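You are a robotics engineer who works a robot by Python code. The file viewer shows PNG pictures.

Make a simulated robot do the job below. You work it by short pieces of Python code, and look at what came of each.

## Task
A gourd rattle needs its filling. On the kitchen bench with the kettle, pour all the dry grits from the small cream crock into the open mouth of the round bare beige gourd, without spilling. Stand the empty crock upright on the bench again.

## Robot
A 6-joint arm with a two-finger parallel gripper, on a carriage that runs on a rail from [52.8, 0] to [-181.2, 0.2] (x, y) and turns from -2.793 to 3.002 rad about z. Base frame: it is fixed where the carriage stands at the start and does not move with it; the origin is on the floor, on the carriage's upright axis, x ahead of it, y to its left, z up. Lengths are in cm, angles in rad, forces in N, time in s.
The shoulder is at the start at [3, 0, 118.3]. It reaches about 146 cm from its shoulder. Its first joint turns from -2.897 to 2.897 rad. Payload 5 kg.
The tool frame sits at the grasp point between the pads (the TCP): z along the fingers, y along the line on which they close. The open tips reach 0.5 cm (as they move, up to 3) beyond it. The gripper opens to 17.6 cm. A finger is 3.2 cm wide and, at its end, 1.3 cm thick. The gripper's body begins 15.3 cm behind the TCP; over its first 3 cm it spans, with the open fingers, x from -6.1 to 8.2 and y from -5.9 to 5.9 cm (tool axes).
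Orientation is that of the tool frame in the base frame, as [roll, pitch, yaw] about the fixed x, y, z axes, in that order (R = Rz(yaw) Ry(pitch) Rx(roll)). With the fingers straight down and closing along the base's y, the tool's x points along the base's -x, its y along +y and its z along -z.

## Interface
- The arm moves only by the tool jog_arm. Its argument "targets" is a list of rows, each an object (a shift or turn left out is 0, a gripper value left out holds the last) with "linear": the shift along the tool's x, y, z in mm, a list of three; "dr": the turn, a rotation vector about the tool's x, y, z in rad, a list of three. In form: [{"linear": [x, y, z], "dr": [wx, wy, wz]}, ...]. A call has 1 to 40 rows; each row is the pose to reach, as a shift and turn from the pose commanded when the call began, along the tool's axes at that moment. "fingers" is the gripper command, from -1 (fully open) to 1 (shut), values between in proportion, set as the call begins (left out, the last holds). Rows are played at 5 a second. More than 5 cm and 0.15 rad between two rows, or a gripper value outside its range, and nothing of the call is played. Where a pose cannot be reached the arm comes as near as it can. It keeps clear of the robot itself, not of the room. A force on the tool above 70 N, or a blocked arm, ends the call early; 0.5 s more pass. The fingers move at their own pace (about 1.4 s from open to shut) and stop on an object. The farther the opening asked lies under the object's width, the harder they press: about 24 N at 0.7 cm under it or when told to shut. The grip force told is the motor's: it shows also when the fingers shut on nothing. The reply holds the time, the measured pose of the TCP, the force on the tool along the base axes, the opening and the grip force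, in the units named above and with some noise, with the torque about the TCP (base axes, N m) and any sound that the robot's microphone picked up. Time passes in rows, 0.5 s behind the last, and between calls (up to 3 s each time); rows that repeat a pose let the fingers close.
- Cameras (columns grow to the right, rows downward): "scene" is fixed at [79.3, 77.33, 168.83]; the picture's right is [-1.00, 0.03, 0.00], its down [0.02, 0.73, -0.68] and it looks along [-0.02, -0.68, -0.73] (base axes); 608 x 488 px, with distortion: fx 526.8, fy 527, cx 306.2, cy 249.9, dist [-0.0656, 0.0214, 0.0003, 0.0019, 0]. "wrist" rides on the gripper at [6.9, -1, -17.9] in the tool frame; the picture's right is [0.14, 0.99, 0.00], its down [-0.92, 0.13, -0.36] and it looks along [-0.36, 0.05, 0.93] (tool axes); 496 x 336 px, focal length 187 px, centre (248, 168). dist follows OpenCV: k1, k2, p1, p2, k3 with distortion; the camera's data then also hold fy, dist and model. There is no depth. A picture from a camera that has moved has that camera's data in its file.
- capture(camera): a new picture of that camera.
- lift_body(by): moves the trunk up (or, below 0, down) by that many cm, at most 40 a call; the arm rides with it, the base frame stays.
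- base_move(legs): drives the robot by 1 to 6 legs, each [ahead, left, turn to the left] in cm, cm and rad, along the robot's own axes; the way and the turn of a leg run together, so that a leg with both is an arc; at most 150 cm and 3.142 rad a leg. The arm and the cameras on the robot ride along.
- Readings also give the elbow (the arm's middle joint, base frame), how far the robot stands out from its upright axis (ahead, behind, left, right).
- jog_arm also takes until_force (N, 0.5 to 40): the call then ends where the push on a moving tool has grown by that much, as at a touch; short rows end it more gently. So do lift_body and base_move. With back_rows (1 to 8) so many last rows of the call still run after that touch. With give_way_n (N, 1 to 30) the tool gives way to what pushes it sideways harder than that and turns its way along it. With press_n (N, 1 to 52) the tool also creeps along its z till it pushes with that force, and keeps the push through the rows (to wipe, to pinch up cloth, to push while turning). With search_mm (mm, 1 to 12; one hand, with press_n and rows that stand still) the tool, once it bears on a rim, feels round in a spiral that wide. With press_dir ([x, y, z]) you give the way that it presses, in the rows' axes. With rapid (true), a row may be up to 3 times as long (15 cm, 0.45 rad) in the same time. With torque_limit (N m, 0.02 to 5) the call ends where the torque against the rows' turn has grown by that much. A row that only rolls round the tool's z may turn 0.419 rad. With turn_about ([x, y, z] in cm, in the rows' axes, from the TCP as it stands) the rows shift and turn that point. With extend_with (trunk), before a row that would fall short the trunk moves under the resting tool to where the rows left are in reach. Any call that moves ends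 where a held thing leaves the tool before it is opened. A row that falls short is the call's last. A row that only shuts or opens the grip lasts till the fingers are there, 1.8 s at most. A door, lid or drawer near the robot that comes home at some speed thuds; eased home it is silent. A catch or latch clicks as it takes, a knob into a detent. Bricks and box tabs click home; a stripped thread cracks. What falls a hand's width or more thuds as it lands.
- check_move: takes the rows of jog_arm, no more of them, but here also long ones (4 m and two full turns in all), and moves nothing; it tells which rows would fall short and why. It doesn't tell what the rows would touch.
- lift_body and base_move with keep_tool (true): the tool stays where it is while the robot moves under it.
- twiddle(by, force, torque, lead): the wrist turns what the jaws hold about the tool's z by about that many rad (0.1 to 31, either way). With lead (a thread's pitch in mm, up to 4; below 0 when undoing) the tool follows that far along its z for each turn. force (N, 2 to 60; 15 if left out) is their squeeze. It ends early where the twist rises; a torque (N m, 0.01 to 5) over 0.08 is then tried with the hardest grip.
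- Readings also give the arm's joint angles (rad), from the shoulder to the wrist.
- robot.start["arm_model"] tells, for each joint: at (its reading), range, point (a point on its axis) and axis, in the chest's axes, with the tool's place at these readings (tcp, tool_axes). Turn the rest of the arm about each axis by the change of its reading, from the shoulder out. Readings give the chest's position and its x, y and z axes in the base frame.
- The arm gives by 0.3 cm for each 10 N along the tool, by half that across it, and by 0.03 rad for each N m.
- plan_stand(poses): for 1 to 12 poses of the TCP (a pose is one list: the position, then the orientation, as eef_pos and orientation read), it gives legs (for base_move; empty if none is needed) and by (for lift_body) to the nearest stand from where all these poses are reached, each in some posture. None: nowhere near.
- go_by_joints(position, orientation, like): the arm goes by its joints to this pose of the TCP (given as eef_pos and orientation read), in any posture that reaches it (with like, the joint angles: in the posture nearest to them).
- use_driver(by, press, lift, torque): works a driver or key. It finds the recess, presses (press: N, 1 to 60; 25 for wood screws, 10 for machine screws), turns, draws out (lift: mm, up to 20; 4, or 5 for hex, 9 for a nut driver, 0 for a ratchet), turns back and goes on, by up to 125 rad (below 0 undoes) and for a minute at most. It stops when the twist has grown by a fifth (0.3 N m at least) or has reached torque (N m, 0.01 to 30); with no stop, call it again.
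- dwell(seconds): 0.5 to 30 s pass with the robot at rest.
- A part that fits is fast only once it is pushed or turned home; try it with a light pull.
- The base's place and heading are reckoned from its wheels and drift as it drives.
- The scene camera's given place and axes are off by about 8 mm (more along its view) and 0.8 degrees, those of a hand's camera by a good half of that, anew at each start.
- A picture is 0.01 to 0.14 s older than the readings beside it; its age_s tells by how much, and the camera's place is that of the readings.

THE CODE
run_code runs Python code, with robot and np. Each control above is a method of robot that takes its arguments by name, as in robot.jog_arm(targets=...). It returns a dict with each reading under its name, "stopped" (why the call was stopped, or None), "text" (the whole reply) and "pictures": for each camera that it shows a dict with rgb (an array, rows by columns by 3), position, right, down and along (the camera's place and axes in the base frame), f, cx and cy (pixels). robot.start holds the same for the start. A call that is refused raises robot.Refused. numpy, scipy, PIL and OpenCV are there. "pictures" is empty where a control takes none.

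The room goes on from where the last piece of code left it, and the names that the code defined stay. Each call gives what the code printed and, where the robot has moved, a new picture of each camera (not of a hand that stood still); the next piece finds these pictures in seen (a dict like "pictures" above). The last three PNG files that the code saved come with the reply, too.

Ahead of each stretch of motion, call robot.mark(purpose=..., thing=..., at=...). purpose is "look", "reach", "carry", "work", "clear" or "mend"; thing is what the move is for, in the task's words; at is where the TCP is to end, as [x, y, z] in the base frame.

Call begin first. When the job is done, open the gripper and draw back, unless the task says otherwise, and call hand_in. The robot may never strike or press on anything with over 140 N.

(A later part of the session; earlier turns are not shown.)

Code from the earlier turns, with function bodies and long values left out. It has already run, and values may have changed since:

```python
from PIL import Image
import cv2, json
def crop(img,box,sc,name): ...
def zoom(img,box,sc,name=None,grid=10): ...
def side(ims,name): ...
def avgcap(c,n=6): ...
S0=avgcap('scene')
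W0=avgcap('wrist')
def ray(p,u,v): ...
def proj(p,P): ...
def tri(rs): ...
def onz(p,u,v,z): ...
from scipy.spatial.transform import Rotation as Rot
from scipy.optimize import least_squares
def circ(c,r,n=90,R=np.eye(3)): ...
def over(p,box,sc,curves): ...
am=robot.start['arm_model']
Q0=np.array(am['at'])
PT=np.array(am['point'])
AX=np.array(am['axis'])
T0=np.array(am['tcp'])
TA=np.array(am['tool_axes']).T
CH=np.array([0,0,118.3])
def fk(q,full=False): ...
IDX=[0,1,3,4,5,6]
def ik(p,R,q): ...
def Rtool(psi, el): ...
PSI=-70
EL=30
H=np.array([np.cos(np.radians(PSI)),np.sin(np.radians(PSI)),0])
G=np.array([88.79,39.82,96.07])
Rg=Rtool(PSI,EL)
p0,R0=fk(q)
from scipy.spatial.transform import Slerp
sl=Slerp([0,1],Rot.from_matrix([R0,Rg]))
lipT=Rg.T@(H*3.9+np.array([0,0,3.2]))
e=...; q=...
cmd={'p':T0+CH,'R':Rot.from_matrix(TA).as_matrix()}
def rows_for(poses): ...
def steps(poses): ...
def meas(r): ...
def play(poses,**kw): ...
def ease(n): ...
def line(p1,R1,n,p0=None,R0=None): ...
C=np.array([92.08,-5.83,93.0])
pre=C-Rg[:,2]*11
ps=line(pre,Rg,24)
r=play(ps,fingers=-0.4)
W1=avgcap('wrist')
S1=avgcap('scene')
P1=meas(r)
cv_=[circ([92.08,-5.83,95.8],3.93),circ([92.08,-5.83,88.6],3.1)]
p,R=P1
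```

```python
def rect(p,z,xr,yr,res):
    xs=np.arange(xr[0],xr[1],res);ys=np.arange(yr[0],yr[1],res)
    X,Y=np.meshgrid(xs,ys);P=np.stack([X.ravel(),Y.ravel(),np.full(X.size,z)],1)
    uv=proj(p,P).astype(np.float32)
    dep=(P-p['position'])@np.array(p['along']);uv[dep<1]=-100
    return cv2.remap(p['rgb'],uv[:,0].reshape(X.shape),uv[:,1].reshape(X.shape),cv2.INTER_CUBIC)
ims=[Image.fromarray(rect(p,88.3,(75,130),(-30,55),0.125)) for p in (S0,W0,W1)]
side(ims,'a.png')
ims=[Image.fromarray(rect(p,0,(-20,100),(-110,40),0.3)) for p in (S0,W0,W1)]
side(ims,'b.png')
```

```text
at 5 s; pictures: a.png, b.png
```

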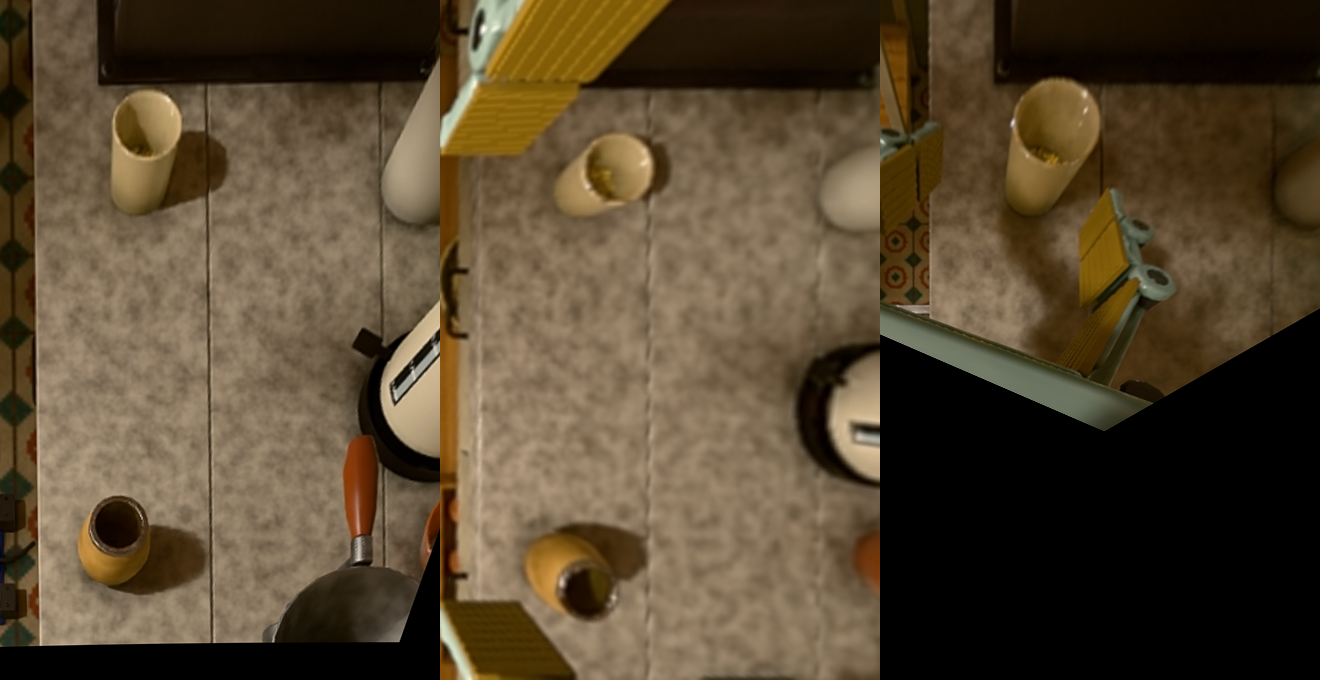

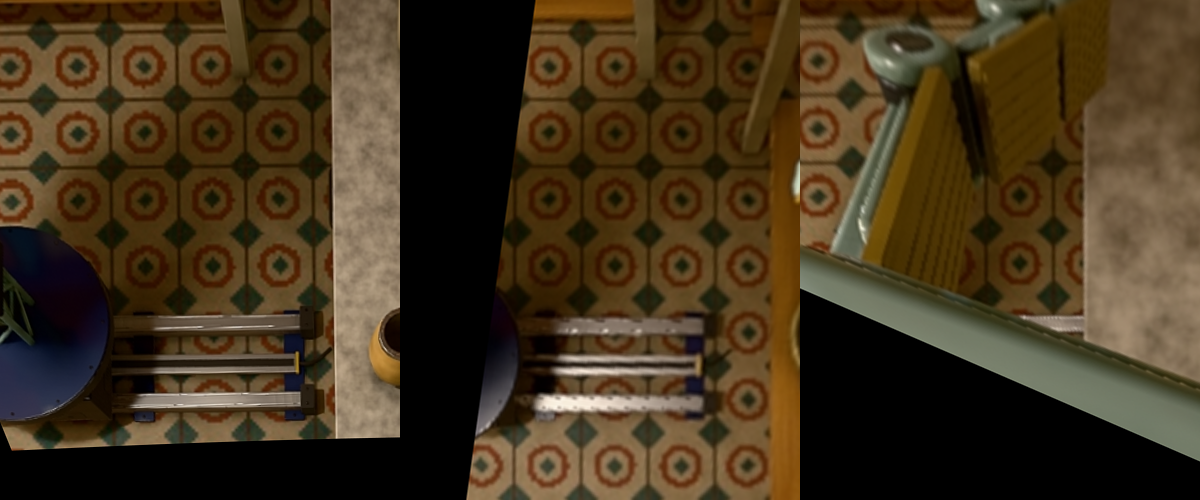

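```python
def hp(im,s1,s2):
    g=np.log(im.astype(np.float32).mean(2)+8); return cv2.GaussianBlur(g,(0,0),s1)-cv2.GaussianBlur(g,(0,0),s2)
def match(pa,pb,z,pts,half,search,res,s1,s2,thr,ca=None,cb=None):
    ca=ca or pa; cb=cb or pb; out=[]
    for x,y in pts:
        m=half+search+3*s2*res
        A=hp(rect(ca,z,(x-m,x+m),(y-m,y+m),res),s1,s2);B=hp(rect(cb,z,(x-m,x+m),(y-m,y+m),res),s1,s2)
        c=int(round(m/res));h=int(half/res);s=int(search/res)
        M=cv2.matchTemplate(B[c-h-s:c+h+s+1,c-h-s:c+h+s+1],A[c-h:c+h+1,c-h:c+h+1],cv2.TM_CCOEFF_NORMED)
        j,i=np.unravel_index(M.argmax(),M.shape)
        if M[j,i]<thr or min(i,j)==0 or max(i,j)==2*s: continue
        dx=i+0.5*(M[j,i-1]-M[j,i+1])/(M[j,i-1]-2*M[j,i]+M[j,i+1])-s
        dy=j+0.5*(M[j-1,i]-M[j+1,i])/(M[j-1,i]-2*M[j,i]+M[j+1,i])-s
        out.append((proj(ca,[x,y,z])[0],proj(cb,[x+dx*res,y+dy*res,z])[0],(x,y),(dx*res,dy*res),M[j,i]))
    return out
def grid(xs,ys): return [(x,y) for x in xs for y in ys]
mb_SW0=match(S0,W0,88.3,grid(range(84,120,5),range(2,52,5))+grid((84,106,111,116),(-14,-9,-4)),3,2.5,0.125,2,10,0.7)
mb_SW1=match(S0,W1,88.3,grid(range(83,120,3),range(-16,16,3)),2.2,2.8,0.125,1.5,10,0.7)
mf_SW0=match(S0,W0,0,grid(range(24,70,10),range(-90,-15,10)),9,6,0.3,2,12,0.8)
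mf_SW1=match(S0,W1,0,[(46,-30),(50,-45),(-8,-88),(52,-35)],5,6,0.3,2,12,0.7)
for n,m in [('SW0',mb_SW0),('SW1',mb_SW1),('fSW0',mf_SW0),('fSW1',mf_SW1)]:
    print(n,len(m)); print([(a[2],tuple(np.round(a[3],2).tolist())) for a in m])
```

```text
SW0 63
[((84, 2), (0.29, -0.0)), ((84, 7), (0.29, -0.03)), ((84, 12), (0.3, -0.2)), ((84, 17), (0.36, -0.2)), ((84, 22), (0.07, -0.32)), ((84, 27), (0.09, -0.39)), ((89, 2), (0.29, 0.06)), ((89, 7), (0.22, -0.0)), ((89, 12), (0.15, -0.08)), ((89, 17), (0.1, -0.15)), ((89, 22), (0.02, -0.23)), ((89, 27), (-0.03, -0.3)), ((94, 2), (0.19, 0.17)), ((94, 7), (0.14, 0.07)), ((94, 12), (0.1, -0.01)), ((94, 17), (0.01, -0.11)), ((94, 22), (-0.02, -0.17)), ((94, 27), (-0.12, -0.25)), ((99, 2), (-0.05, 0.27)), ((99, 7), (-0.2, 0.23)), ((99, 12), (-0.12, 0.08)), ((99, 17), (-0.25, -0.04)), ((99, 22), (-0.34, -0.18)), ((99, 32), (-0.44, -0.34)), ((99, 37), (-0.47, -0.4)), ((104, 2), (-0.1, 0.3)), ((104, 7), (-0.2, 0.21)), ((104, 12), (-0.14, 0.08)), ((104, 17), (-0.31, 0.04)), ((104, 22), (-0.36, -0.09)), ((104, 32), (-0.49, -0.25)), ((104, 37), (-0.62, -0.37)), ((104, 42), (-0.59, -0.34)), ((109, 2), (-0.11, 0.35)), ((109, 7), (-0.16, 0.26)), ((109, 12), (-0.18, 0.2)), ((109, 17), (-0.28, 0.1)), ((109, 22), (-0.37, -0.01)), ((109, 27), (-0.38, -0.07)), ((109, 32), (-0.46, -0.2)), ((109, 37), (-0.49, -0.26)), ((114, 2), (-0.2, 0.44)), ((114, 7), (-0.28, 0.34)), ((114, 12), (-0.33, 0.22)), ((114, 17), (-0.37, 0.12)), ((114, 22), (-0.41, 0.07)), ((114, 27), (-0.45, -0.01)), ((114, 32), (-0.48, -0.12)), ((114, 37), (-0.63, -0.2)), ((119, 2), (-0.32, 0.48)), ((119, 7), (-0.49, 0.4)), ((119, 17), (-0.52, -0.04)), ((84, -9), (0.53, 0.25)), ((84, -4), (0.47, 0.12)), ((106, -14), (0.26, 0.61)), ((106, -9), (0.33, 0.56)), ((106, -4), (0.04, 0.47)),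 ((111, -14), (0.05, 0.69)), ((111, -9), (-0.03, 0.59)), ((111, -4), (-0.08, 0.51)), ((116, -14), (-0.08, 0.78)), ((116, -9), (-0.13, 0.67)), ((116, -4), (-0.18, 0.58))]
SW1 78
[((83, -16), (1.93, -0.12)), ((83, -13), (2.11, -0.14)), ((83, -10), (2.0, -0.11)), ((83, -7), (1.83, -0.16)), ((83, -4), (1.72, -0.15)), ((83, -1), (1.66, -0.2)), ((83, 2), (1.63, -0.19)), ((83, 5), (1.61, -0.21)), ((83, 8), (1.58, -0.35)), ((86, -16), (1.9, -0.13)), ((86, -13), (1.86, -0.12)), ((86, -10), (1.79, -0.09)), ((86, -7), (1.75, -0.18)), ((86, -4), (1.7, -0.16)), ((86, -1), (1.66, -0.17)), ((86, 2), (1.57, -0.06)), ((86, 5), (1.61, -0.17)), ((86, 8), (1.59, -0.24)), ((89, -16), (2.55, -0.09)), ((89, -13), (2.49, 0.03)), ((89, -10), (2.18, -0.3)), ((89, -7), (1.95, -0.37)), ((89, -1), (1.64, 0.04)), ((89, 5), (1.55, -0.11)), ((89, 8), (1.58, -0.18)), ((92, -13), (2.55, 0.07)), ((92, -10), (2.68, 0.34)), ((92, -7), (2.43, 0.51)), ((92, -4), (2.15, 0.51)), ((92, 8), (1.34, -0.07)), ((95, -13), (1.66, -1.16)), ((95, -4), (2.25, -0.11)), ((95, 5), (1.52, -0.13)), ((98, -4), (1.81, -0.09)), ((104, -16), (1.91, 0.11)), ((104, -10), (1.57, 0.12)), ((107, -16), (1.81, 0.15)), ((107, -13), (1.69, 0.14)), ((107, -10), (1.65, 0.14)), ((107, -7), (1.65, 0.05)), ((107, 14), (1.33, -0.05)), ((110, -16), (1.71, 0.08)), ((110, -13), (1.66, 0.18)), ((110, -10), (1.63, 0.21)), ((110, -7), (1.59, 0.21)), ((110, -4), (1.55, 0.14)), ((110, -1), (1.5, 0.11)), ((110, 2), (1.49, -0.19)), ((110, 11), (1.26, -0.02)), ((110, 14), (1.19, -0.12)), ((113, -16), (1.69, 0.23)), ((113, -13), (1.66, 0.23)), ((113, -10), (1.59, 0.23)), ((113, -7), (1.55, 0.25)), ((113, -4), (1.52, 0.2)), ((113, -1), (1.47, 0.15)), ((113, 2), (1.44, 0.17)), ((113, 8), (1.4, 0.09)), ((113, 11), (1.24, 0.05)), ((116, -16), (1.7, 0.28)), ((116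, -13), (1.64, 0.25)), ((116, -10), (1.62, 0.22)), ((116, -7), (1.5, 0.23)), ((116, -4), (1.48, 0.21)), ((116, -1), (1.41, 0.16)), ((116, 2), (1.37, 0.15)), ((116, 5), (1.31, 0.09)), ((116, 8), (1.29, 0.0)), ((116, 11), (1.19, 0.07)), ((119, -16), (1.65, 0.29)), ((119, -13), (1.63, 0.27)), ((119, -10), (1.6, 0.23)), ((119, -7), (1.52, 0.27)), ((119, -4), (1.42, 0.22)), ((119, -1), (1.35, 0.18)), ((119, 2), (1.35, 0.19)), ((119, 5), (1.28, 0.14)), ((119, 8), (1.22, 0.17))]
fSW0 37
[((24, -60), (1.34, -0.17)), ((24, -50), (1.07, -0.32)), ((24, -40), (0.89, -0.36)), ((24, -30), (0.74, -0.47)), ((24, -20), (0.75, 0.28)), ((34, -90), (1.61, 0.29)), ((34, -80), (1.45, 0.14)), ((34, -70), (1.31, 0.04)), ((34, -60), (1.13, -0.06)), ((34, -50), (0.99, -0.12)), ((34, -40), (0.86, -0.24)), ((34, -30), (0.71, -0.28)), ((34, -20), (0.64, 0.49)), ((44, -90), (1.55, 0.4)), ((44, -80), (1.36, 0.29)), ((44, -70), (1.22, 0.18)), ((44, -60), (1.07, 0.09)), ((44, -50), (0.94, -0.0)), ((44, -40), (0.79, -0.09)), ((44, -30), (0.64, -0.18)), ((44, -20), (0.52, 0.28)), ((54, -90), (1.61, 0.61)), ((54, -80), (1.28, 0.5)), ((54, -70), (1.15, 0.37)), ((54, -60), (0.99, 0.26)), ((54, -50), (0.87, 0.16)), ((54, -40), (0.72, 0.03)), ((54, -30), (0.59, -0.05)), ((54, -20), (0.45, 0.28)), ((64, -90), (1.47, 0.74)), ((64, -80), (1.25, 0.64)), ((64, -70), (1.1, 0.48)), ((64, -60), (0.91, 0.4)), ((64, -50), (0.8, 0.29)), ((64, -40), (0.65, 0.19)), ((64, -30), (0.53, 0.09)), ((64, -20), (0.55, 0.65))]
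fSW1 4
[((46, -30), (2.04, -0.87)), ((50, -45), (2.12, -0.74)), ((-8, -88), (2.22, -1.59)), ((52, -35), (2.09, -0.81))]
at 5 s; pictures: none, as the robot has not moved
```

```python
def corr(p,e):
    Rc=np.stack([p['right'],p['down'],p['along']],1).astype(float)
    U,_,Vt=np.linalg.svd(Rc);Rc=U@Vt
    R2=Rc@Rot.from_rotvec(e[3:6]).as_matrix()
    o=dict(p);o['position']=np.array(p['position'])+Rc@e[:3];o['right'],o['down'],o['along']=R2.T
    return o
P0=meas(robot.start)
good=lambda m:[a for a in m if not(87<a[2][0]<100 and -17<a[2][1]<7)]
M=[('S0','W0','b',mb_SW0),('S0','W1','b',good(mb_SW1)),('S0','W0','f',[a for a in mf_SW0 if a[2][1]<-25]),('S0','W1','f',mf_SW1)]
V={'S0':S0,'W0':W0,'W1':W1}
pads=[('W1',P1,12.31,[((192.3,136.5),1,-1),((191.7,162.7),-1,-1),((304.8,151.3),1,1),((297.8,177),-1,1)])]
def cams(x): return {k:corr(v,x[:6] if k[0]=='S' else x[6:12]) for k,v in V.items()}
def resid(x,usepads=True):
    c=cams(x);r=[x[:3]/0.7,x[3:6]/0.012,x[6:9]/0.35,x[9:12]/0.007]
    for a,b,t,m in M:
        z=x[12] if t=='b' else 0
        Pa=np.array([onz(c[a],*k[0],z) for k in m])
        r.append(((proj(c[b],Pa)-np.array([k[1] for k in m]))/0.4).ravel())
    if usepads:
        for nm,(p,R),w,L in pads:
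            for uv,sx,sy in L:
                r.append((proj(c[nm],p+R@np.array([sx*x[14],sy*w/2,x[13]]))[0]-uv)/0.7)
    r.append([(x[13]-2)/1,(x[14]-1.55)/0.15])
    return np.concatenate(r)
x0=np.r_[np.zeros(12),88.3,2,1.55]
for up in (False,True):
    sol=least_squares(resid,x0,loss='soft_l1',x_scale=np.r_[[1]*3,[.01]*3,[1]*3,[.01]*3,1,1,1],args=(up,))
    X=sol.x;sd=np.sqrt(np.diag(np.linalg.inv(sol.jac.T@sol.jac)))
    print(X.round(4),'\n',sd.round(4),np.sqrt(np.mean(sol.fun**2)),sol.fun[-10:].round(1))
    c=cams(X)
    print('rim',tri([ray(c['S0'],235,197.2),ray(c['W0'],167.7,198.2),ray(c['W1'],240.2,125)]))
    print('gourd',tri([ray(c['S0'],236.8,397.3),ray(c['W0'],315,207)]))
```

```text
[-5.12000e-01 -1.70900e-01  1.37300e-01 -3.90000e-03 -6.10000e-03
 -5.60000e-03  3.12700e-01  3.43000e-01 -2.71100e-01 -6.60000e-03
 -1.40000e-03  4.50000e-03  8.80515e+01  2.00000e+00  1.55000e+00] 
 [2.091e-01 1.841e-01 3.398e-01 1.200e-03 1.100e-03 2.000e-03 1.568e-01
 5.580e-02 3.055e-01 1.000e-03 9.000e-04 2.300e-03 2.813e-01 1.000e+00
 1.500e-01] 0.5910109779715734 [ 0.3 -0.1  0.1 -0.5 -0.7 -0.7  0.3 -0.1  0.   0. ]
rim (array([93.41610682, -6.14548038, 95.03659618]), [np.float64(0.06978709466228437), np.float64(0.023973487990468053), np.float64(0.06363884444331853)])
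gourd (array([89.57322966, 40.20220111, 96.42055914]), [np.float64(0.005342835286721053), np.float64(0.005342835286702367)])
[-6.22300e-01 -1.05000e-02  3.96900e-01 -3.30000e-03 -6.70000e-03
 -6.70000e-03  1.36900e-01  3.46200e-01  1.16000e-02 -6.80000e-03
 -1.00000e-03  3.10000e-03  8.77653e+01  1.77210e+00  1.52610e+00] 
 [0.1258 0.1057 0.188  0.001  0.0011 0.0019 0.0486 0.0468 0.097  0.001
 0.0008 0.0022 0.0888 0.1426 0.0457] 0.597659686803414 [-1.  -0.4 -1.1  0.3 -0.5 -0.3  0.2 -1.  -0.2 -0.2]
rim (array([93.61851548, -6.27791523, 94.74818342]), [np.float64(0.071892969367811), np.float64(0.021971285681172167), np.float64(0.0764037163863709)])
gourd (array([89.70543496, 40.10185485, 96.12180218]), [np.float64(0.011385350344797068), np.float64(0.011385350344810894)])
at 5 s; pictures: none, as the robot has not moved
```

```python
def cs(p): return corr(p,X[:6])
def cw(p): return corr(p,X[6:12])
cc=np.array([93.6,-6.27,94.8])
cv_=[circ(cc,3.92),circ(cc-[0,0,6.6],3.2),circ(cc-[0,0,5.0],3.1,30)]
side([over(cw(W1),(205,100,275,178),8,cv_),over(cs(S0),(208,175,262,240),8,cv_),over(cw(W0),(148,172,190,215),10,cv_)],'a.png')
```

```text
at 5 s; pictures: a.png
```

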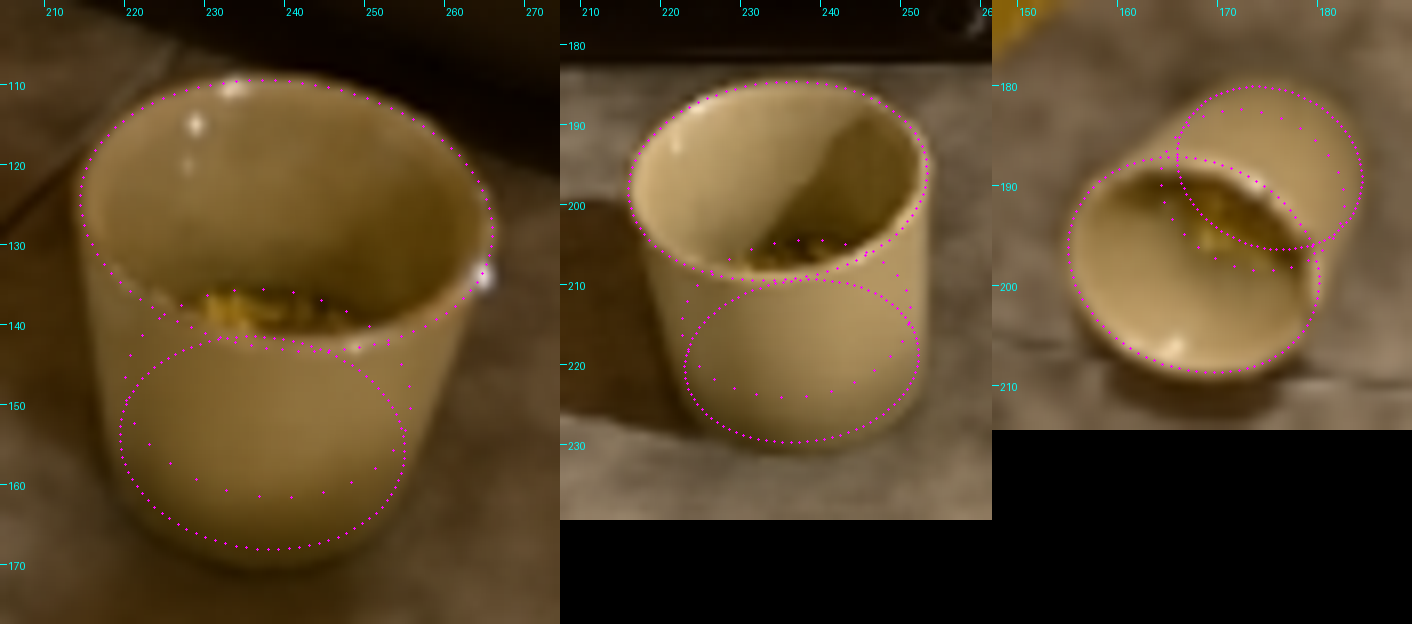

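```python
C=np.array([93.6,-6.27,91.7])
d=C-cmd['p'];ax=Rg[:,2]*(d@Rg[:,2]);lat=d-ax
t=ease(8)
ps=[(cmd['p']+ax*a+lat*min(1,1-(1-a)**2.5),Rg) for a in t]
print(steps(ps))
robot.mark(purpose='reach',thing='small cream crock',at=C.tolist())
r=play(ps)
W2=r['pictures'].get('wrist') or avgcap('wrist',1)
if r['stopped'] is None and np.linalg.norm(r['ft_force'])<3:
    r=play([(C,Rg)]*2,fingers=1)
W3=avgcap('wrist');P3=meas(r)
side([over(cw(W2),(170,120,330,260),4,cv_),over(cw(W3),(170,120,330,260),4,cv_)],'a.png')
```

```text
(np.float64(2.307030939552797), 2.1342986351897636e-16)
time_s: 7.2
eef_pos: [93.56, -6.19, 91.58]
orientation: [3.137, -1.047, -1.222]
ft_force: [-0.7, -0.4, -0.1]
moment: [-0.07, -0.02, 0.02]
width: 12.31
grasp_force: 0.0
joint angles: [-0.253, 1.028, 0.0, 1.637, -1.388, 1.07, -0.552]
elbow: [59.0, 14.24, 148.2]
joints allow a turn about the tool's z of: [3.491, -2.443]
trunk travel left (down, up): [-15.0, 20.0]
robot x, y, heading: [0.09, 0.03, 0.002]
stands out: [101.7, 204.2, 34.1, 24.7]
chest position: [-0.03, 0.01, 118.23]
chest axes: [[1.0, 0.0, 0.0], [0.0, 1.0, -0.0001], [0.0, 0.0001, 1.0]]
stopped None err [-0.04  0.08 -0.12] [-0.0006  0.0022 -0.0042]
time_s: 8.9
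eef_pos: [93.55, -6.18, 91.6]
orientation: [3.137, -1.046, -1.222]
ft_force: [-0.1, -0.5, 0.0]
mean force: [0.04, 0.38, -0.01]
moment: [-0.01, 0.01, 0.0]
width: 0.0
grasp_force: 18.9
joint angles: [-0.253, 1.026, 0.0, 1.639, -1.389, 1.068, -0.55]
elbow: [58.91, 14.68, 148.08]
joints allow a turn about the tool's z of: [3.491, -2.443]
trunk travel left (down, up): [-15.0, 20.0]
robot x, y, heading: [0.09, 0.03, 0.002]
stands out: [95.9, 204.2, 34.1, 24.7]
chest position: [-0.03, 0.0, 118.23]
chest axes: [[1.0, 0.0, 0.0], [0.0, 1.0, 0.0], [0.0, 0.0, 1.0]]
stopped None err [-0.05  0.09 -0.1 ] [ 0.0003  0.0026 -0.0042]
at 9 s; pictures: scene, wrist, a.png
```

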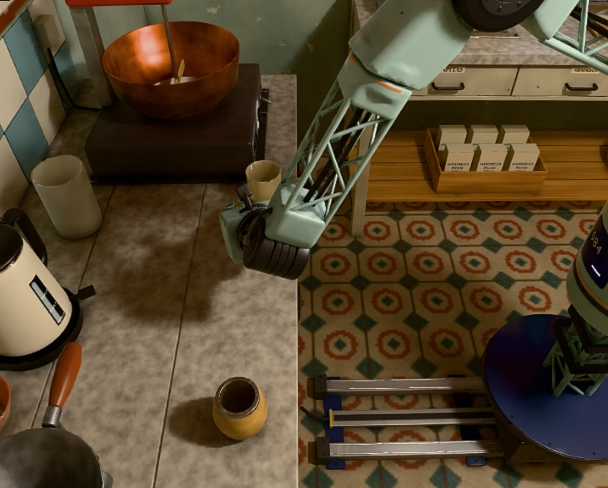

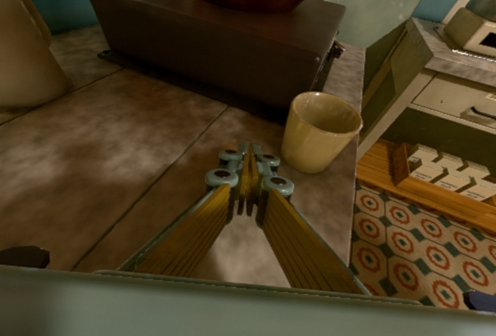

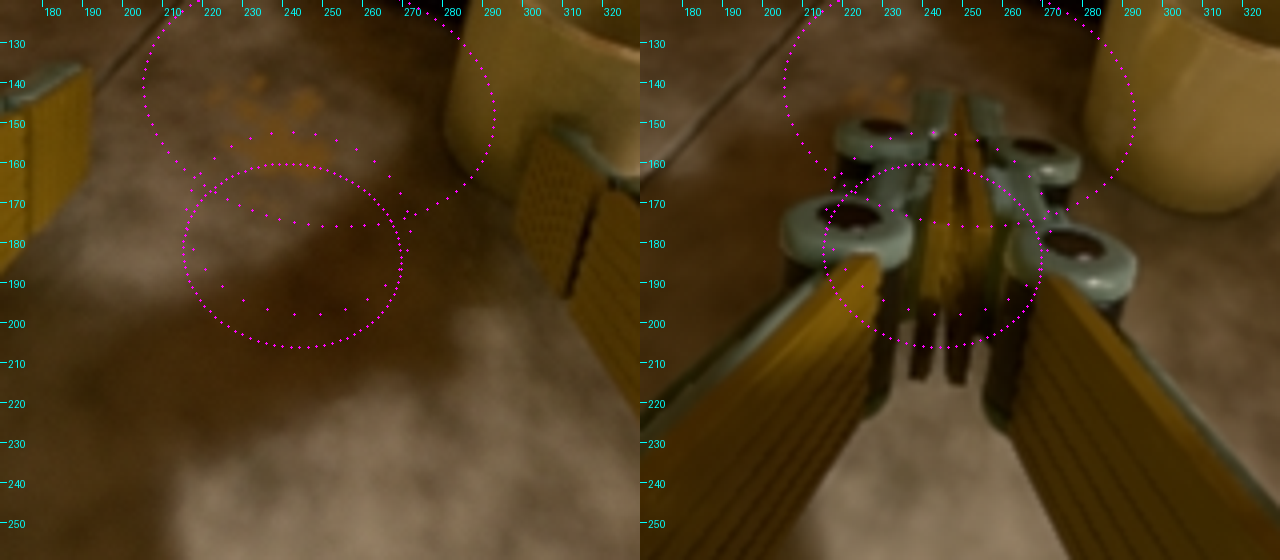

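```python
S3=avgcap('scene');W3=avgcap('wrist')
def gain(p,g=1.7):
    o=dict(p);o['rgb']=np.clip(255*(p['rgb']/255.)**0.75*g/1.3,0,255).astype(np.uint8);return o
zoom(gain(W2)['rgb'],(130,60,400,260),5,'a.png',grid=20)
zoom(gain(W3)['rgb'],(130,60,400,260),5,'b.png',grid=20)
side([zoom(S3['rgb'],(190,130,320,280),5),zoom(S1['rgb'],(190,130,320,280),5)],'c.png')
print(W2['age_s'])
```

```text
0.02
at 9 s; pictures: a.png, b.png, c.png
```

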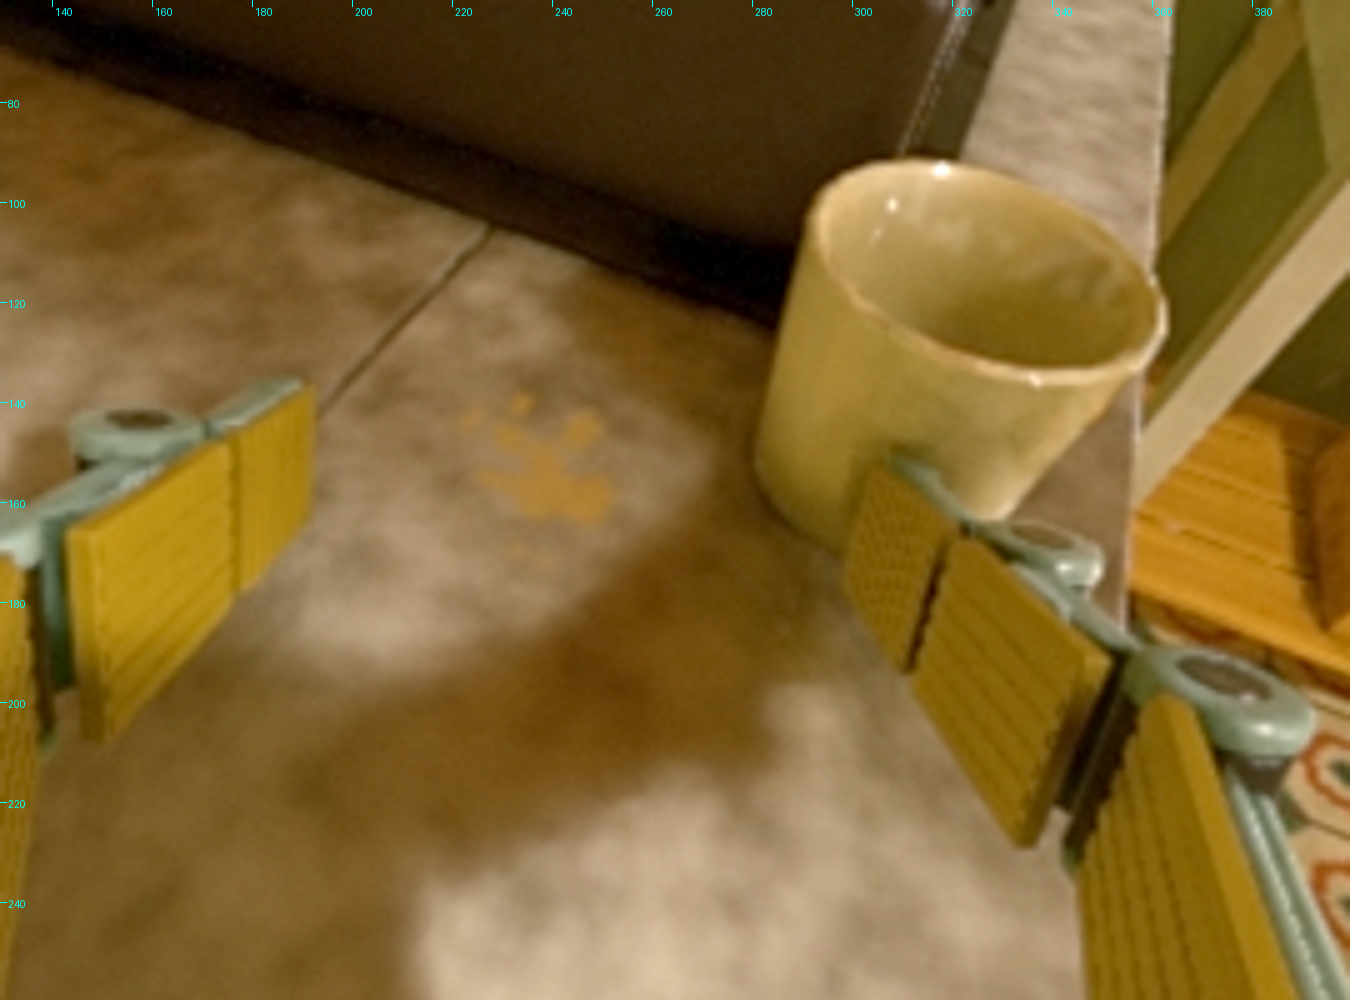

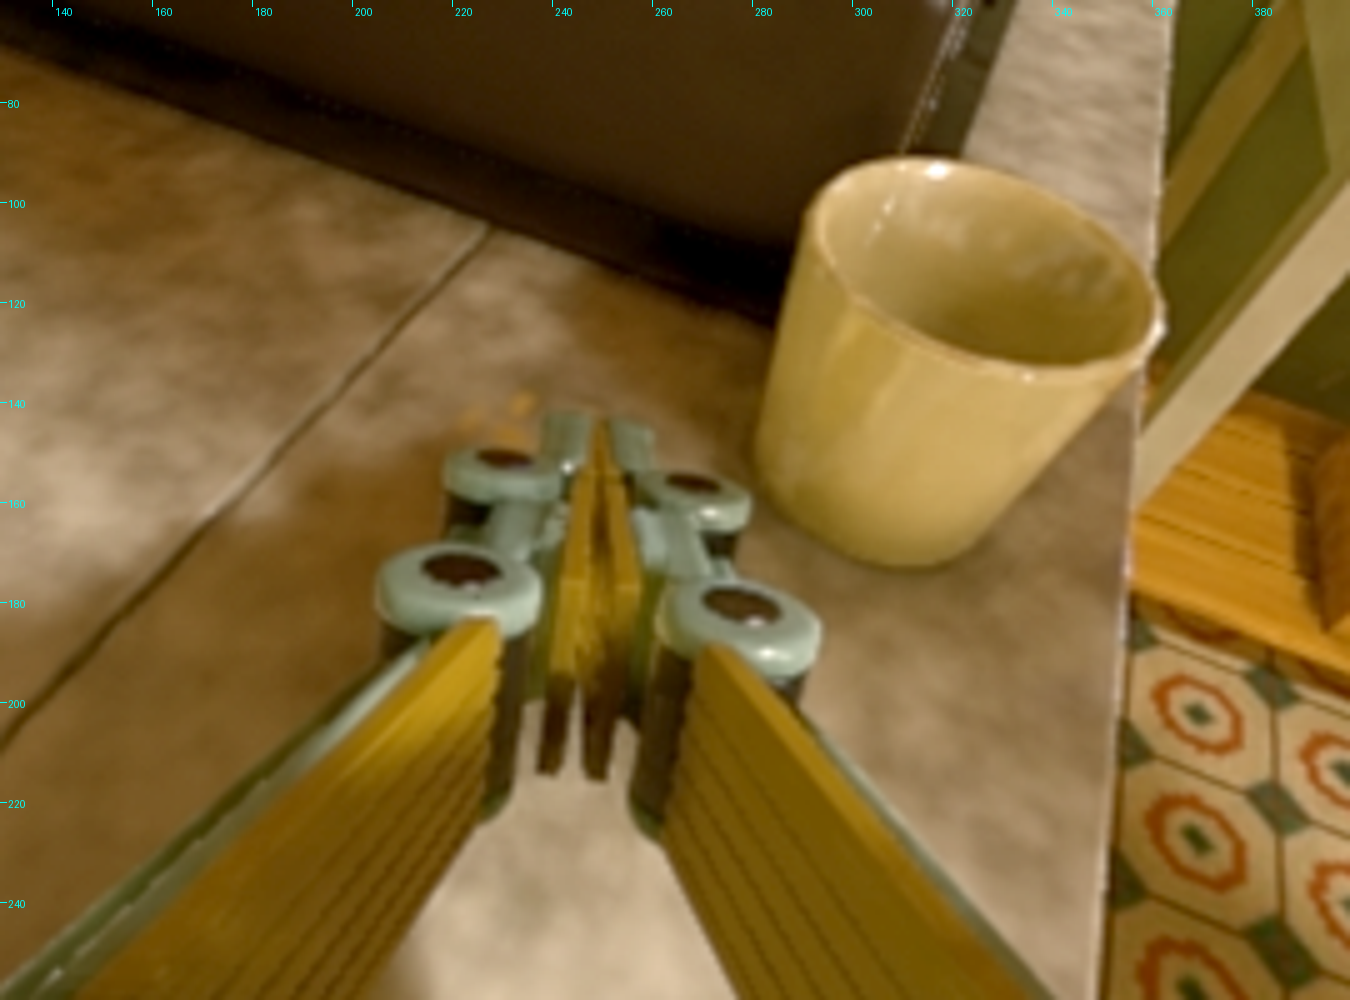

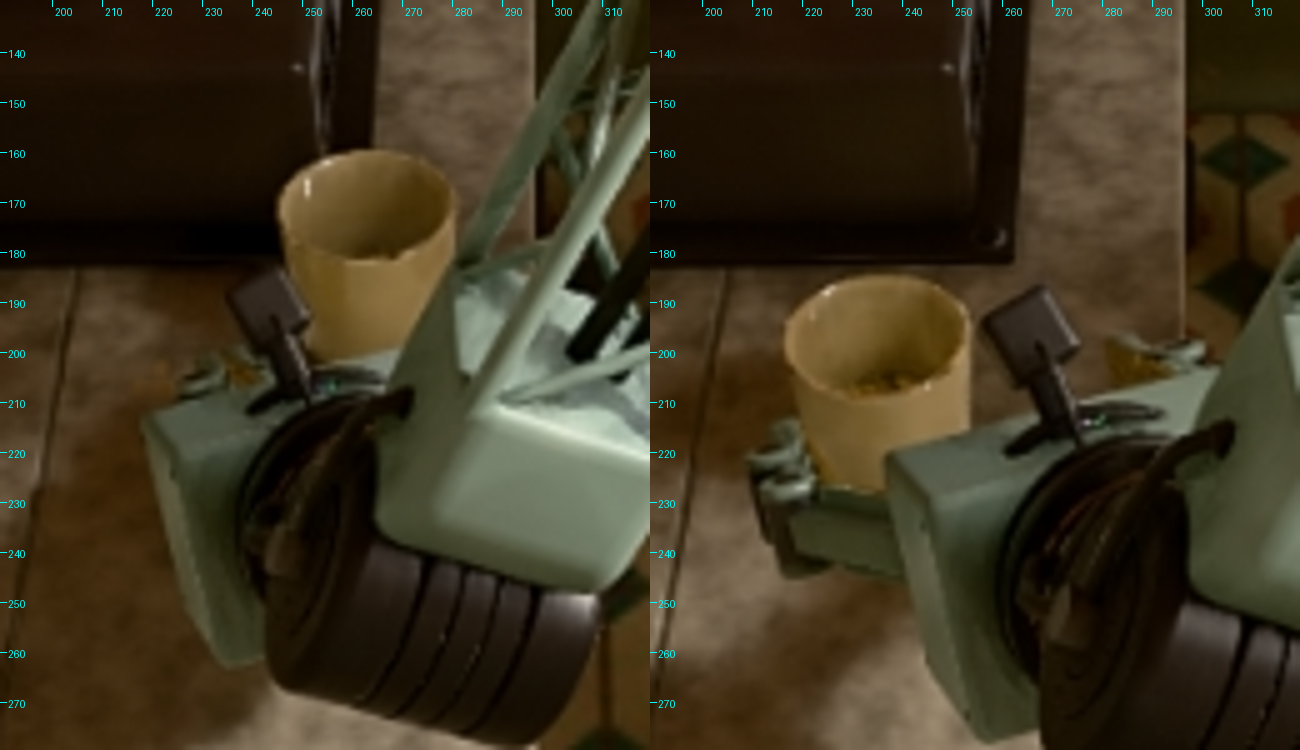

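```python
c2,e=tri([ray(cs(S3),263.0,170.3),ray(cw(W3),325.5,112)]);print(c2,e)
# fit with fixed height and radius to outline points
ptsW=[(291,103),(299,94),(312,90.7),(326,92.7),(342,100),(355,111),(362.3,123),(358,131),(340,135.7),(320,131),(302,120)]
ptsS=[(245,171),(250,163),(263,159.3),(276,163),(280.8,170),(276,178),(262,182),(249,178.5)]
def rimres(cam,pts,c,r,R=np.eye(3)):
    n=R[:,2];out=[]
    uv=proj(cam,circ(c,r,720,R))
    ctr=uv.mean(0)
    for q_ in pts:
        d=np.linalg.norm(uv-q_,axis=1);i=d.argmin();tg=uv[(i+1)%719]-uv[(i-1)%719];nn=np.array([tg[1],-tg[0]])/np.linalg.norm(tg)
        if nn@(uv[i]-ctr)<0: nn=-nn
        out.append((np.array(q_)-uv[i])@nn)
    return np.array(out)
so=least_squares(lambda x:np.r_[rimres(cw(W3),ptsW,x[:3],x[3]),rimres(cs(S3),ptsS,x[:3],x[3])],np.r_[c2,3.93],diff_step=1e-4);print(so.x,so.fun.round(1))
c2=so.x[:3]
print('tool frame',Rg.T@(c2-[0,0,3.1]-cmd['p']),'shift',c2-cc,'in h/lat',(c2-cc)@H,(c2-cc)@Rg[:,1])
cv2_=[circ(c2,so.x[3]),circ(c2-[0,0,7],3.3)]
side([over(cw(W3),(270,80,375,185),7,cv2_),over(cs(S3),(230,145,300,220),8,cv2_)],'a.png')
marks=np.array([onz(cw(W2),u,v,87.77) for u,v in[(223,143),(233,140),(246,144),(251,159),(248,163),(236,162),(226,155),(238,152),(233,169),(239,171)]]);print(marks.round(1))
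side([over(cw(W1),(205,100,275,178),6,[marks]),over(cs(S0),(208,175,262,240),7,[marks]),over(cw(W0),(148,172,190,215),10,[marks])],'b.png')
zoom(gain(W2)['rgb'],(215,128,265,180),16,'c.png')
print('bench edge',onz(cw(W3),362,80,87.77),onz(cw(W3),353,190,87.77),'plate',onz(cw(W3),228,104,87.77),onz(cw(W3),284,125,87.77),onz(cw(W1),282.5,124.3,87.77))
```

```text
[ 88.00733618 -15.11703542  94.69263273] [np.float64(0.013450039272400746), np.float64(0.013450039272412551)]
[ 88.04052599 -14.63384848  95.09349665   3.92861246] [ 0.3 -0.1  0.8  0.6 -0.5 -1.5  0.3  0.3  0.4 -0.3 -1.1 -0.1  0.2  0.
 -0.3  0.3  0.4  0.2  0.2]
tool frame [3.23317285 8.08480135 5.01302635] shift [-5.55947401 -8.36384848  0.29349665] in h/lat 5.9579945979449604 8.084801352709388
[[ 98.8 -11.1  87.8]
 [ 97.9 -12.3  87.8]
 [ 96.  -12.5  87.8]
 [ 94.2 -10.3  87.8]
 [ 94.3  -9.5  87.8]
 [ 95.8  -8.9  87.8]
 [ 97.4  -9.3  87.8]
 [ 96.3 -10.6  87.8]
 [ 95.6  -7.7  87.8]
 [ 94.8  -7.7  87.8]]
bench edge [ 80.80786764 -45.99959761  87.77      ] [ 80.83731736 -11.96965046  87.77      ] plate [102.57410171 -19.71401923  87.77      ] [ 92.40000476 -19.59445019  87.77      ] [ 88.93522909 -19.57127453  87.77      ]
at 9 s; pictures: a.png, b.png, c.png
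```

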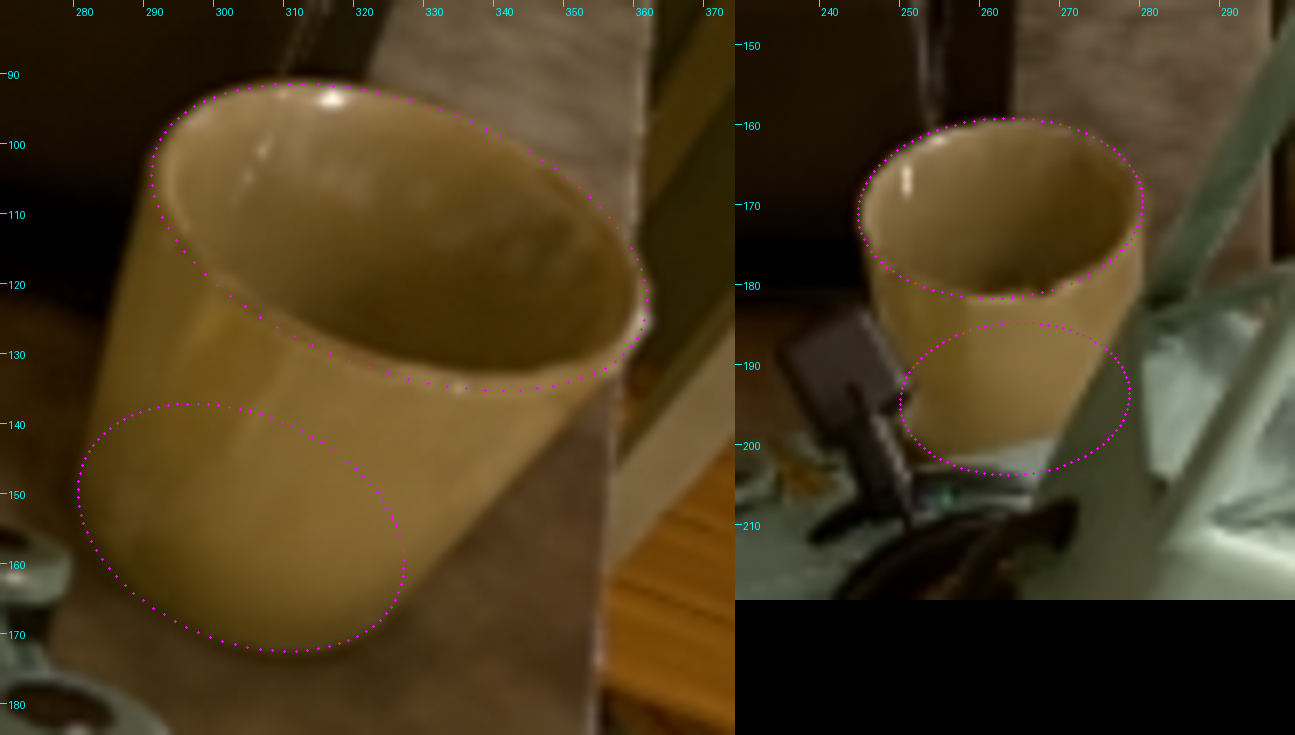

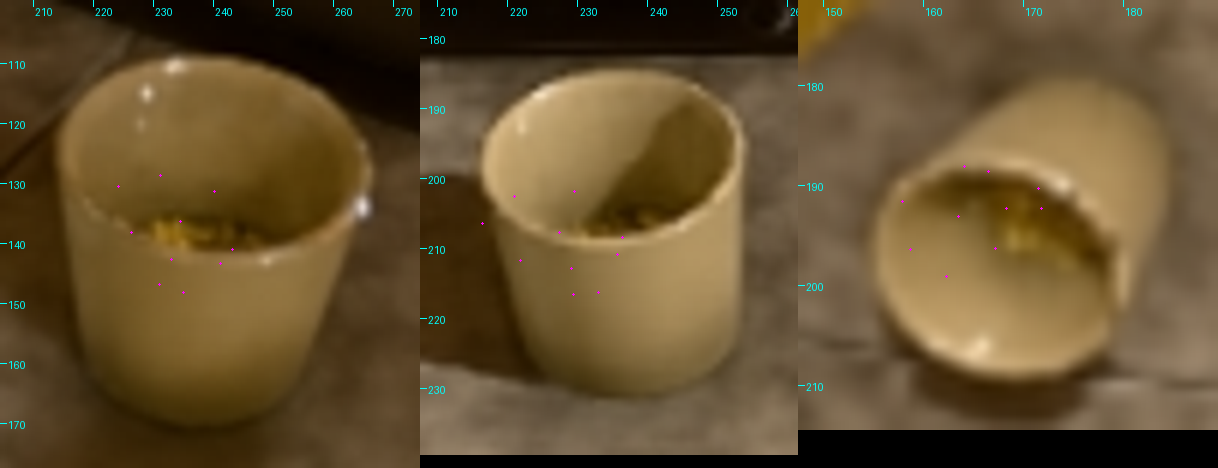

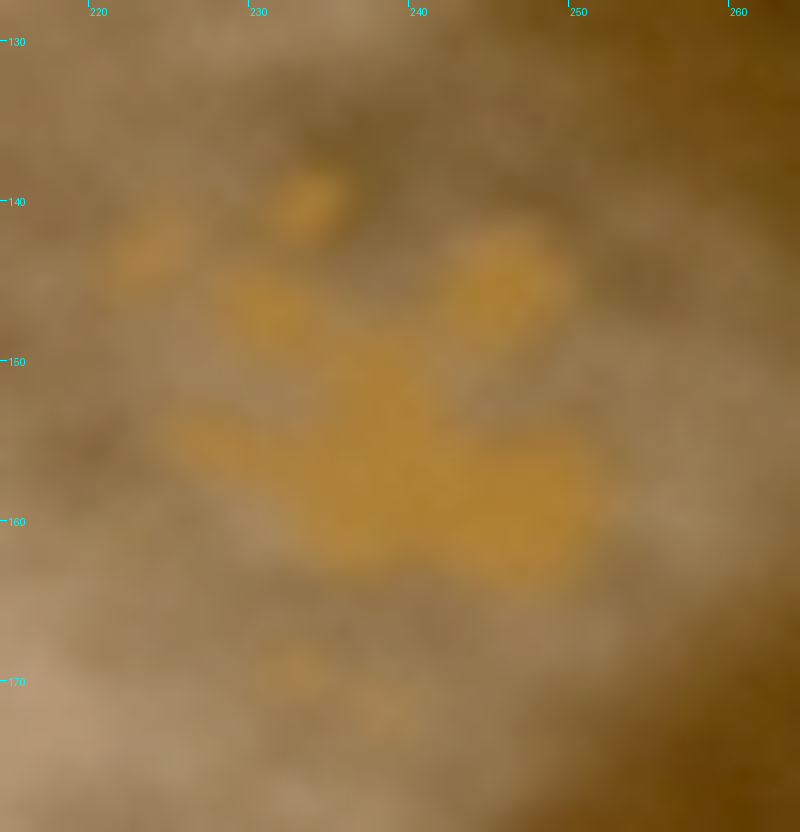

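```python
g=lambda p:gain(p,2.2)
side([zoom(g(S0)['rgb'],(205,192,235,220),14),zoom(g(S1)['rgb'],(205,192,235,220),14),zoom(g(S3)['rgb'],(205,192,235,220),14)],'a.png')
c2=np.array([88.03,-14.85,94.9])
side([over(g(cs(S1)),(212,180,258,215),14,[circ(cc-[0,0,5],3.1,30)]),over(g(cs(S3)),(240,155,286,190),14,[circ(c2-[0,0,5],3.1,30)])],'b.png')
for nm,p in (('S0',S0),('S1',S1),('S3',S3)):
    a=p['rgb'][202:211,211:220].astype(float); print(nm);print((a[...,2]/a[...,0]*100).round(0).astype(int))
```

```text
S0
[[20 20 16 14  7 13 44 58 58]
 [17 17 15 14 10  5 21 48 58]
 [15 15 15 12 13  8  5 30 54]
 [12 12 12 10 10 10  8 30 48]
 [ 7 10 10  9  5  7  9 24 32]
 [ 9  9  7  7  8  9  9 21 32]
 [12 12 10 10 11 11  9 15 33]
 [11 11 13 14 13 10  6  6 33]
 [11 10 13 15 11  8  7  5 29]]
S1
[[23 23 18 16 13 12 29 47 46]
 [19 20 15 14 12  8  7 25 47]
 [15 15 13 10 13 11  8  6 37]
 [10 10 12  9 12 11 13 23 28]
 [ 5  7  9  7  4  5  9 20 25]
 [ 5  7  7  7  5  8  9 15 26]
 [10 10  9  7 10 11  9 12 27]
 [12 11 13 13 13  8  8  8 27]
 [10 10 12 12 10  8  8  8 24]]
S3
[[48 47 46 44 44 44 44 44 46]
 [48 48 46 45 46 46 46 44 44]
 [46 46 45 45 45 44 43 43 42]
 [44 44 43 43 44 40 39 38 36]
 [41 43 42 38 37 35 36 35 35]
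 [42 42 39 38 36 31 30 29 30]
 [44 42 40 38 34 31 27 27 26]
 [46 43 40 39 35 28 22 22 24]
 [41 38 37 36 30 25 21 22 24]]
at 9 s; pictures: a.png, b.png
```

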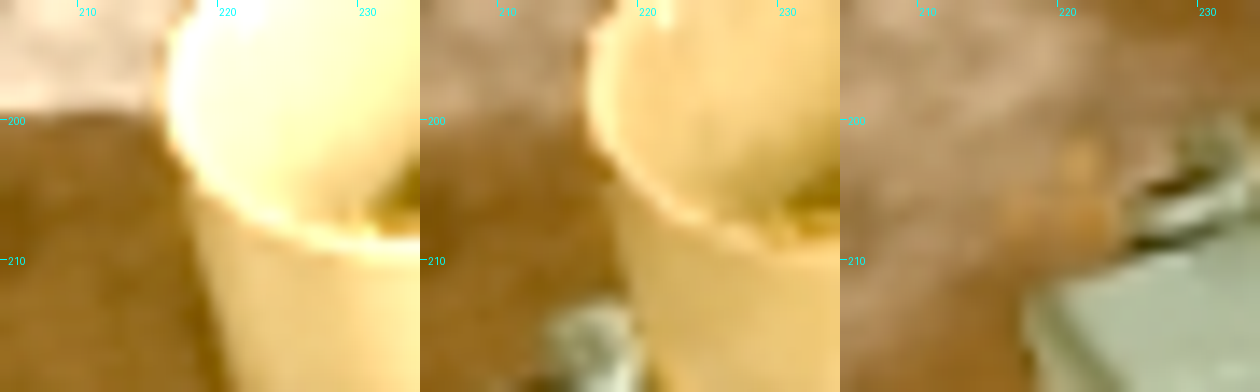

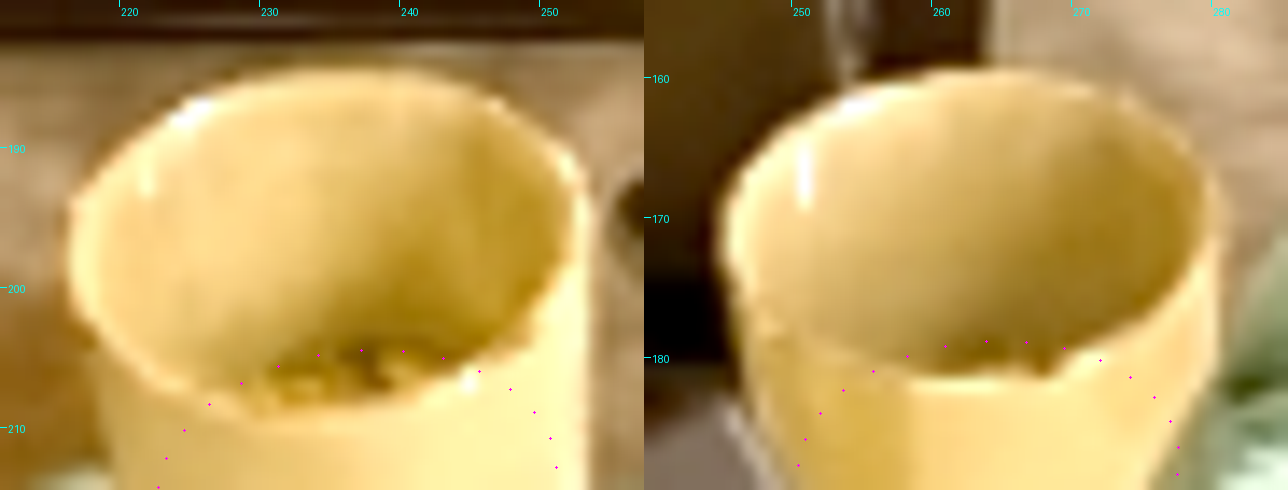

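```python
def bez(P,ts):
    P=[np.array(p,float) for p in P];out=[]
    for t in ts:
        Q=P
        while len(Q)>1: Q=[a+(b-a)*t for a,b in zip(Q,Q[1:])]
        out.append(Q[0])
    return out
C=np.array([88.03,-14.8,91.7])
pre=C-Rg[:,2]*10
p0=cmd['p'].copy()
pts=bez([p0,p0-Rg[:,2]*6.5,pre-Rg[:,2]*1.5-Rg[:,1]*3,pre],np.array([.1,.25,.4,.55,.7,.83,.94,1]))
ps=[(p,Rg) for p in pts];print(steps(ps));print([( round((p-p0)@H,1),round((p-p0)@Rg[:,1],1),round(p[2],1)) for p in pts])
robot.mark(purpose='mend',thing='small cream crock',at=pre.tolist())
r=play(ps,fingers=-0.55)
W4=avgcap('wrist');S4=avgcap('scene');P4=meas(r)
cv2_=[circ(c2,3.93),circ(c2-[0,0,7],3.3),circ(c2-[0,0,5],3.1,30)]
side([over(gain(cw(W4)),(160,95,330,200),7,cv2_)],'a.png')
```

```text
(np.float64(2.0980191482168986), 0.0)
[(np.float64(-1.5), np.float64(0.1), np.float64(92.6)), (np.float64(-3.0), np.float64(0.9), np.float64(94.0)), (np.float64(-3.7), np.float64(2.0), np.float64(95.1)), (np.float64(-3.9), np.float64(3.5), np.float64(96.0)), (np.float64(-3.6), np.float64(5.1), np.float64(96.6)), (np.float64(-3.2), np.float64(6.5), np.float64(96.8)), (np.float64(-2.8), np.float64(7.6), np.float64(96.8)), (np.float64(-2.5), np.float64(8.2), np.float64(96.7))]
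time_s: 10.9
eef_pos: [85.15, -6.81, 96.53]
orientation: [-3.139, -1.043, -1.222]
ft_force: [0.4, -0.1, 0.2]
moment: [0.0, 0.0, -0.02]
width: 13.64
grasp_force: 0.1
joint angles: [-0.274, 0.894, 0.0, 1.871, -1.431, 1.056, -0.433]
elbow: [54.33, 14.42, 155.46]
joints allow a turn about the tool's z of: [3.316, -2.443]
trunk travel left (down, up): [-15.0, 20.0]
robot x, y, heading: [0.09, 0.03, 0.002]
stands out: [93.7, 204.2, 34.1, 24.7]
chest position: [-0.02, 0.0, 118.23]
chest axes: [[1.0, 0.0, -0.0001], [0.0, 1.0, 0.0], [0.0001, 0.0, 1.0]]
stopped None err [ 0.08 -0.15 -0.17] [0.0044 0.0002 0.002 ]
at 11 s; pictures: scene, wrist, a.png
```

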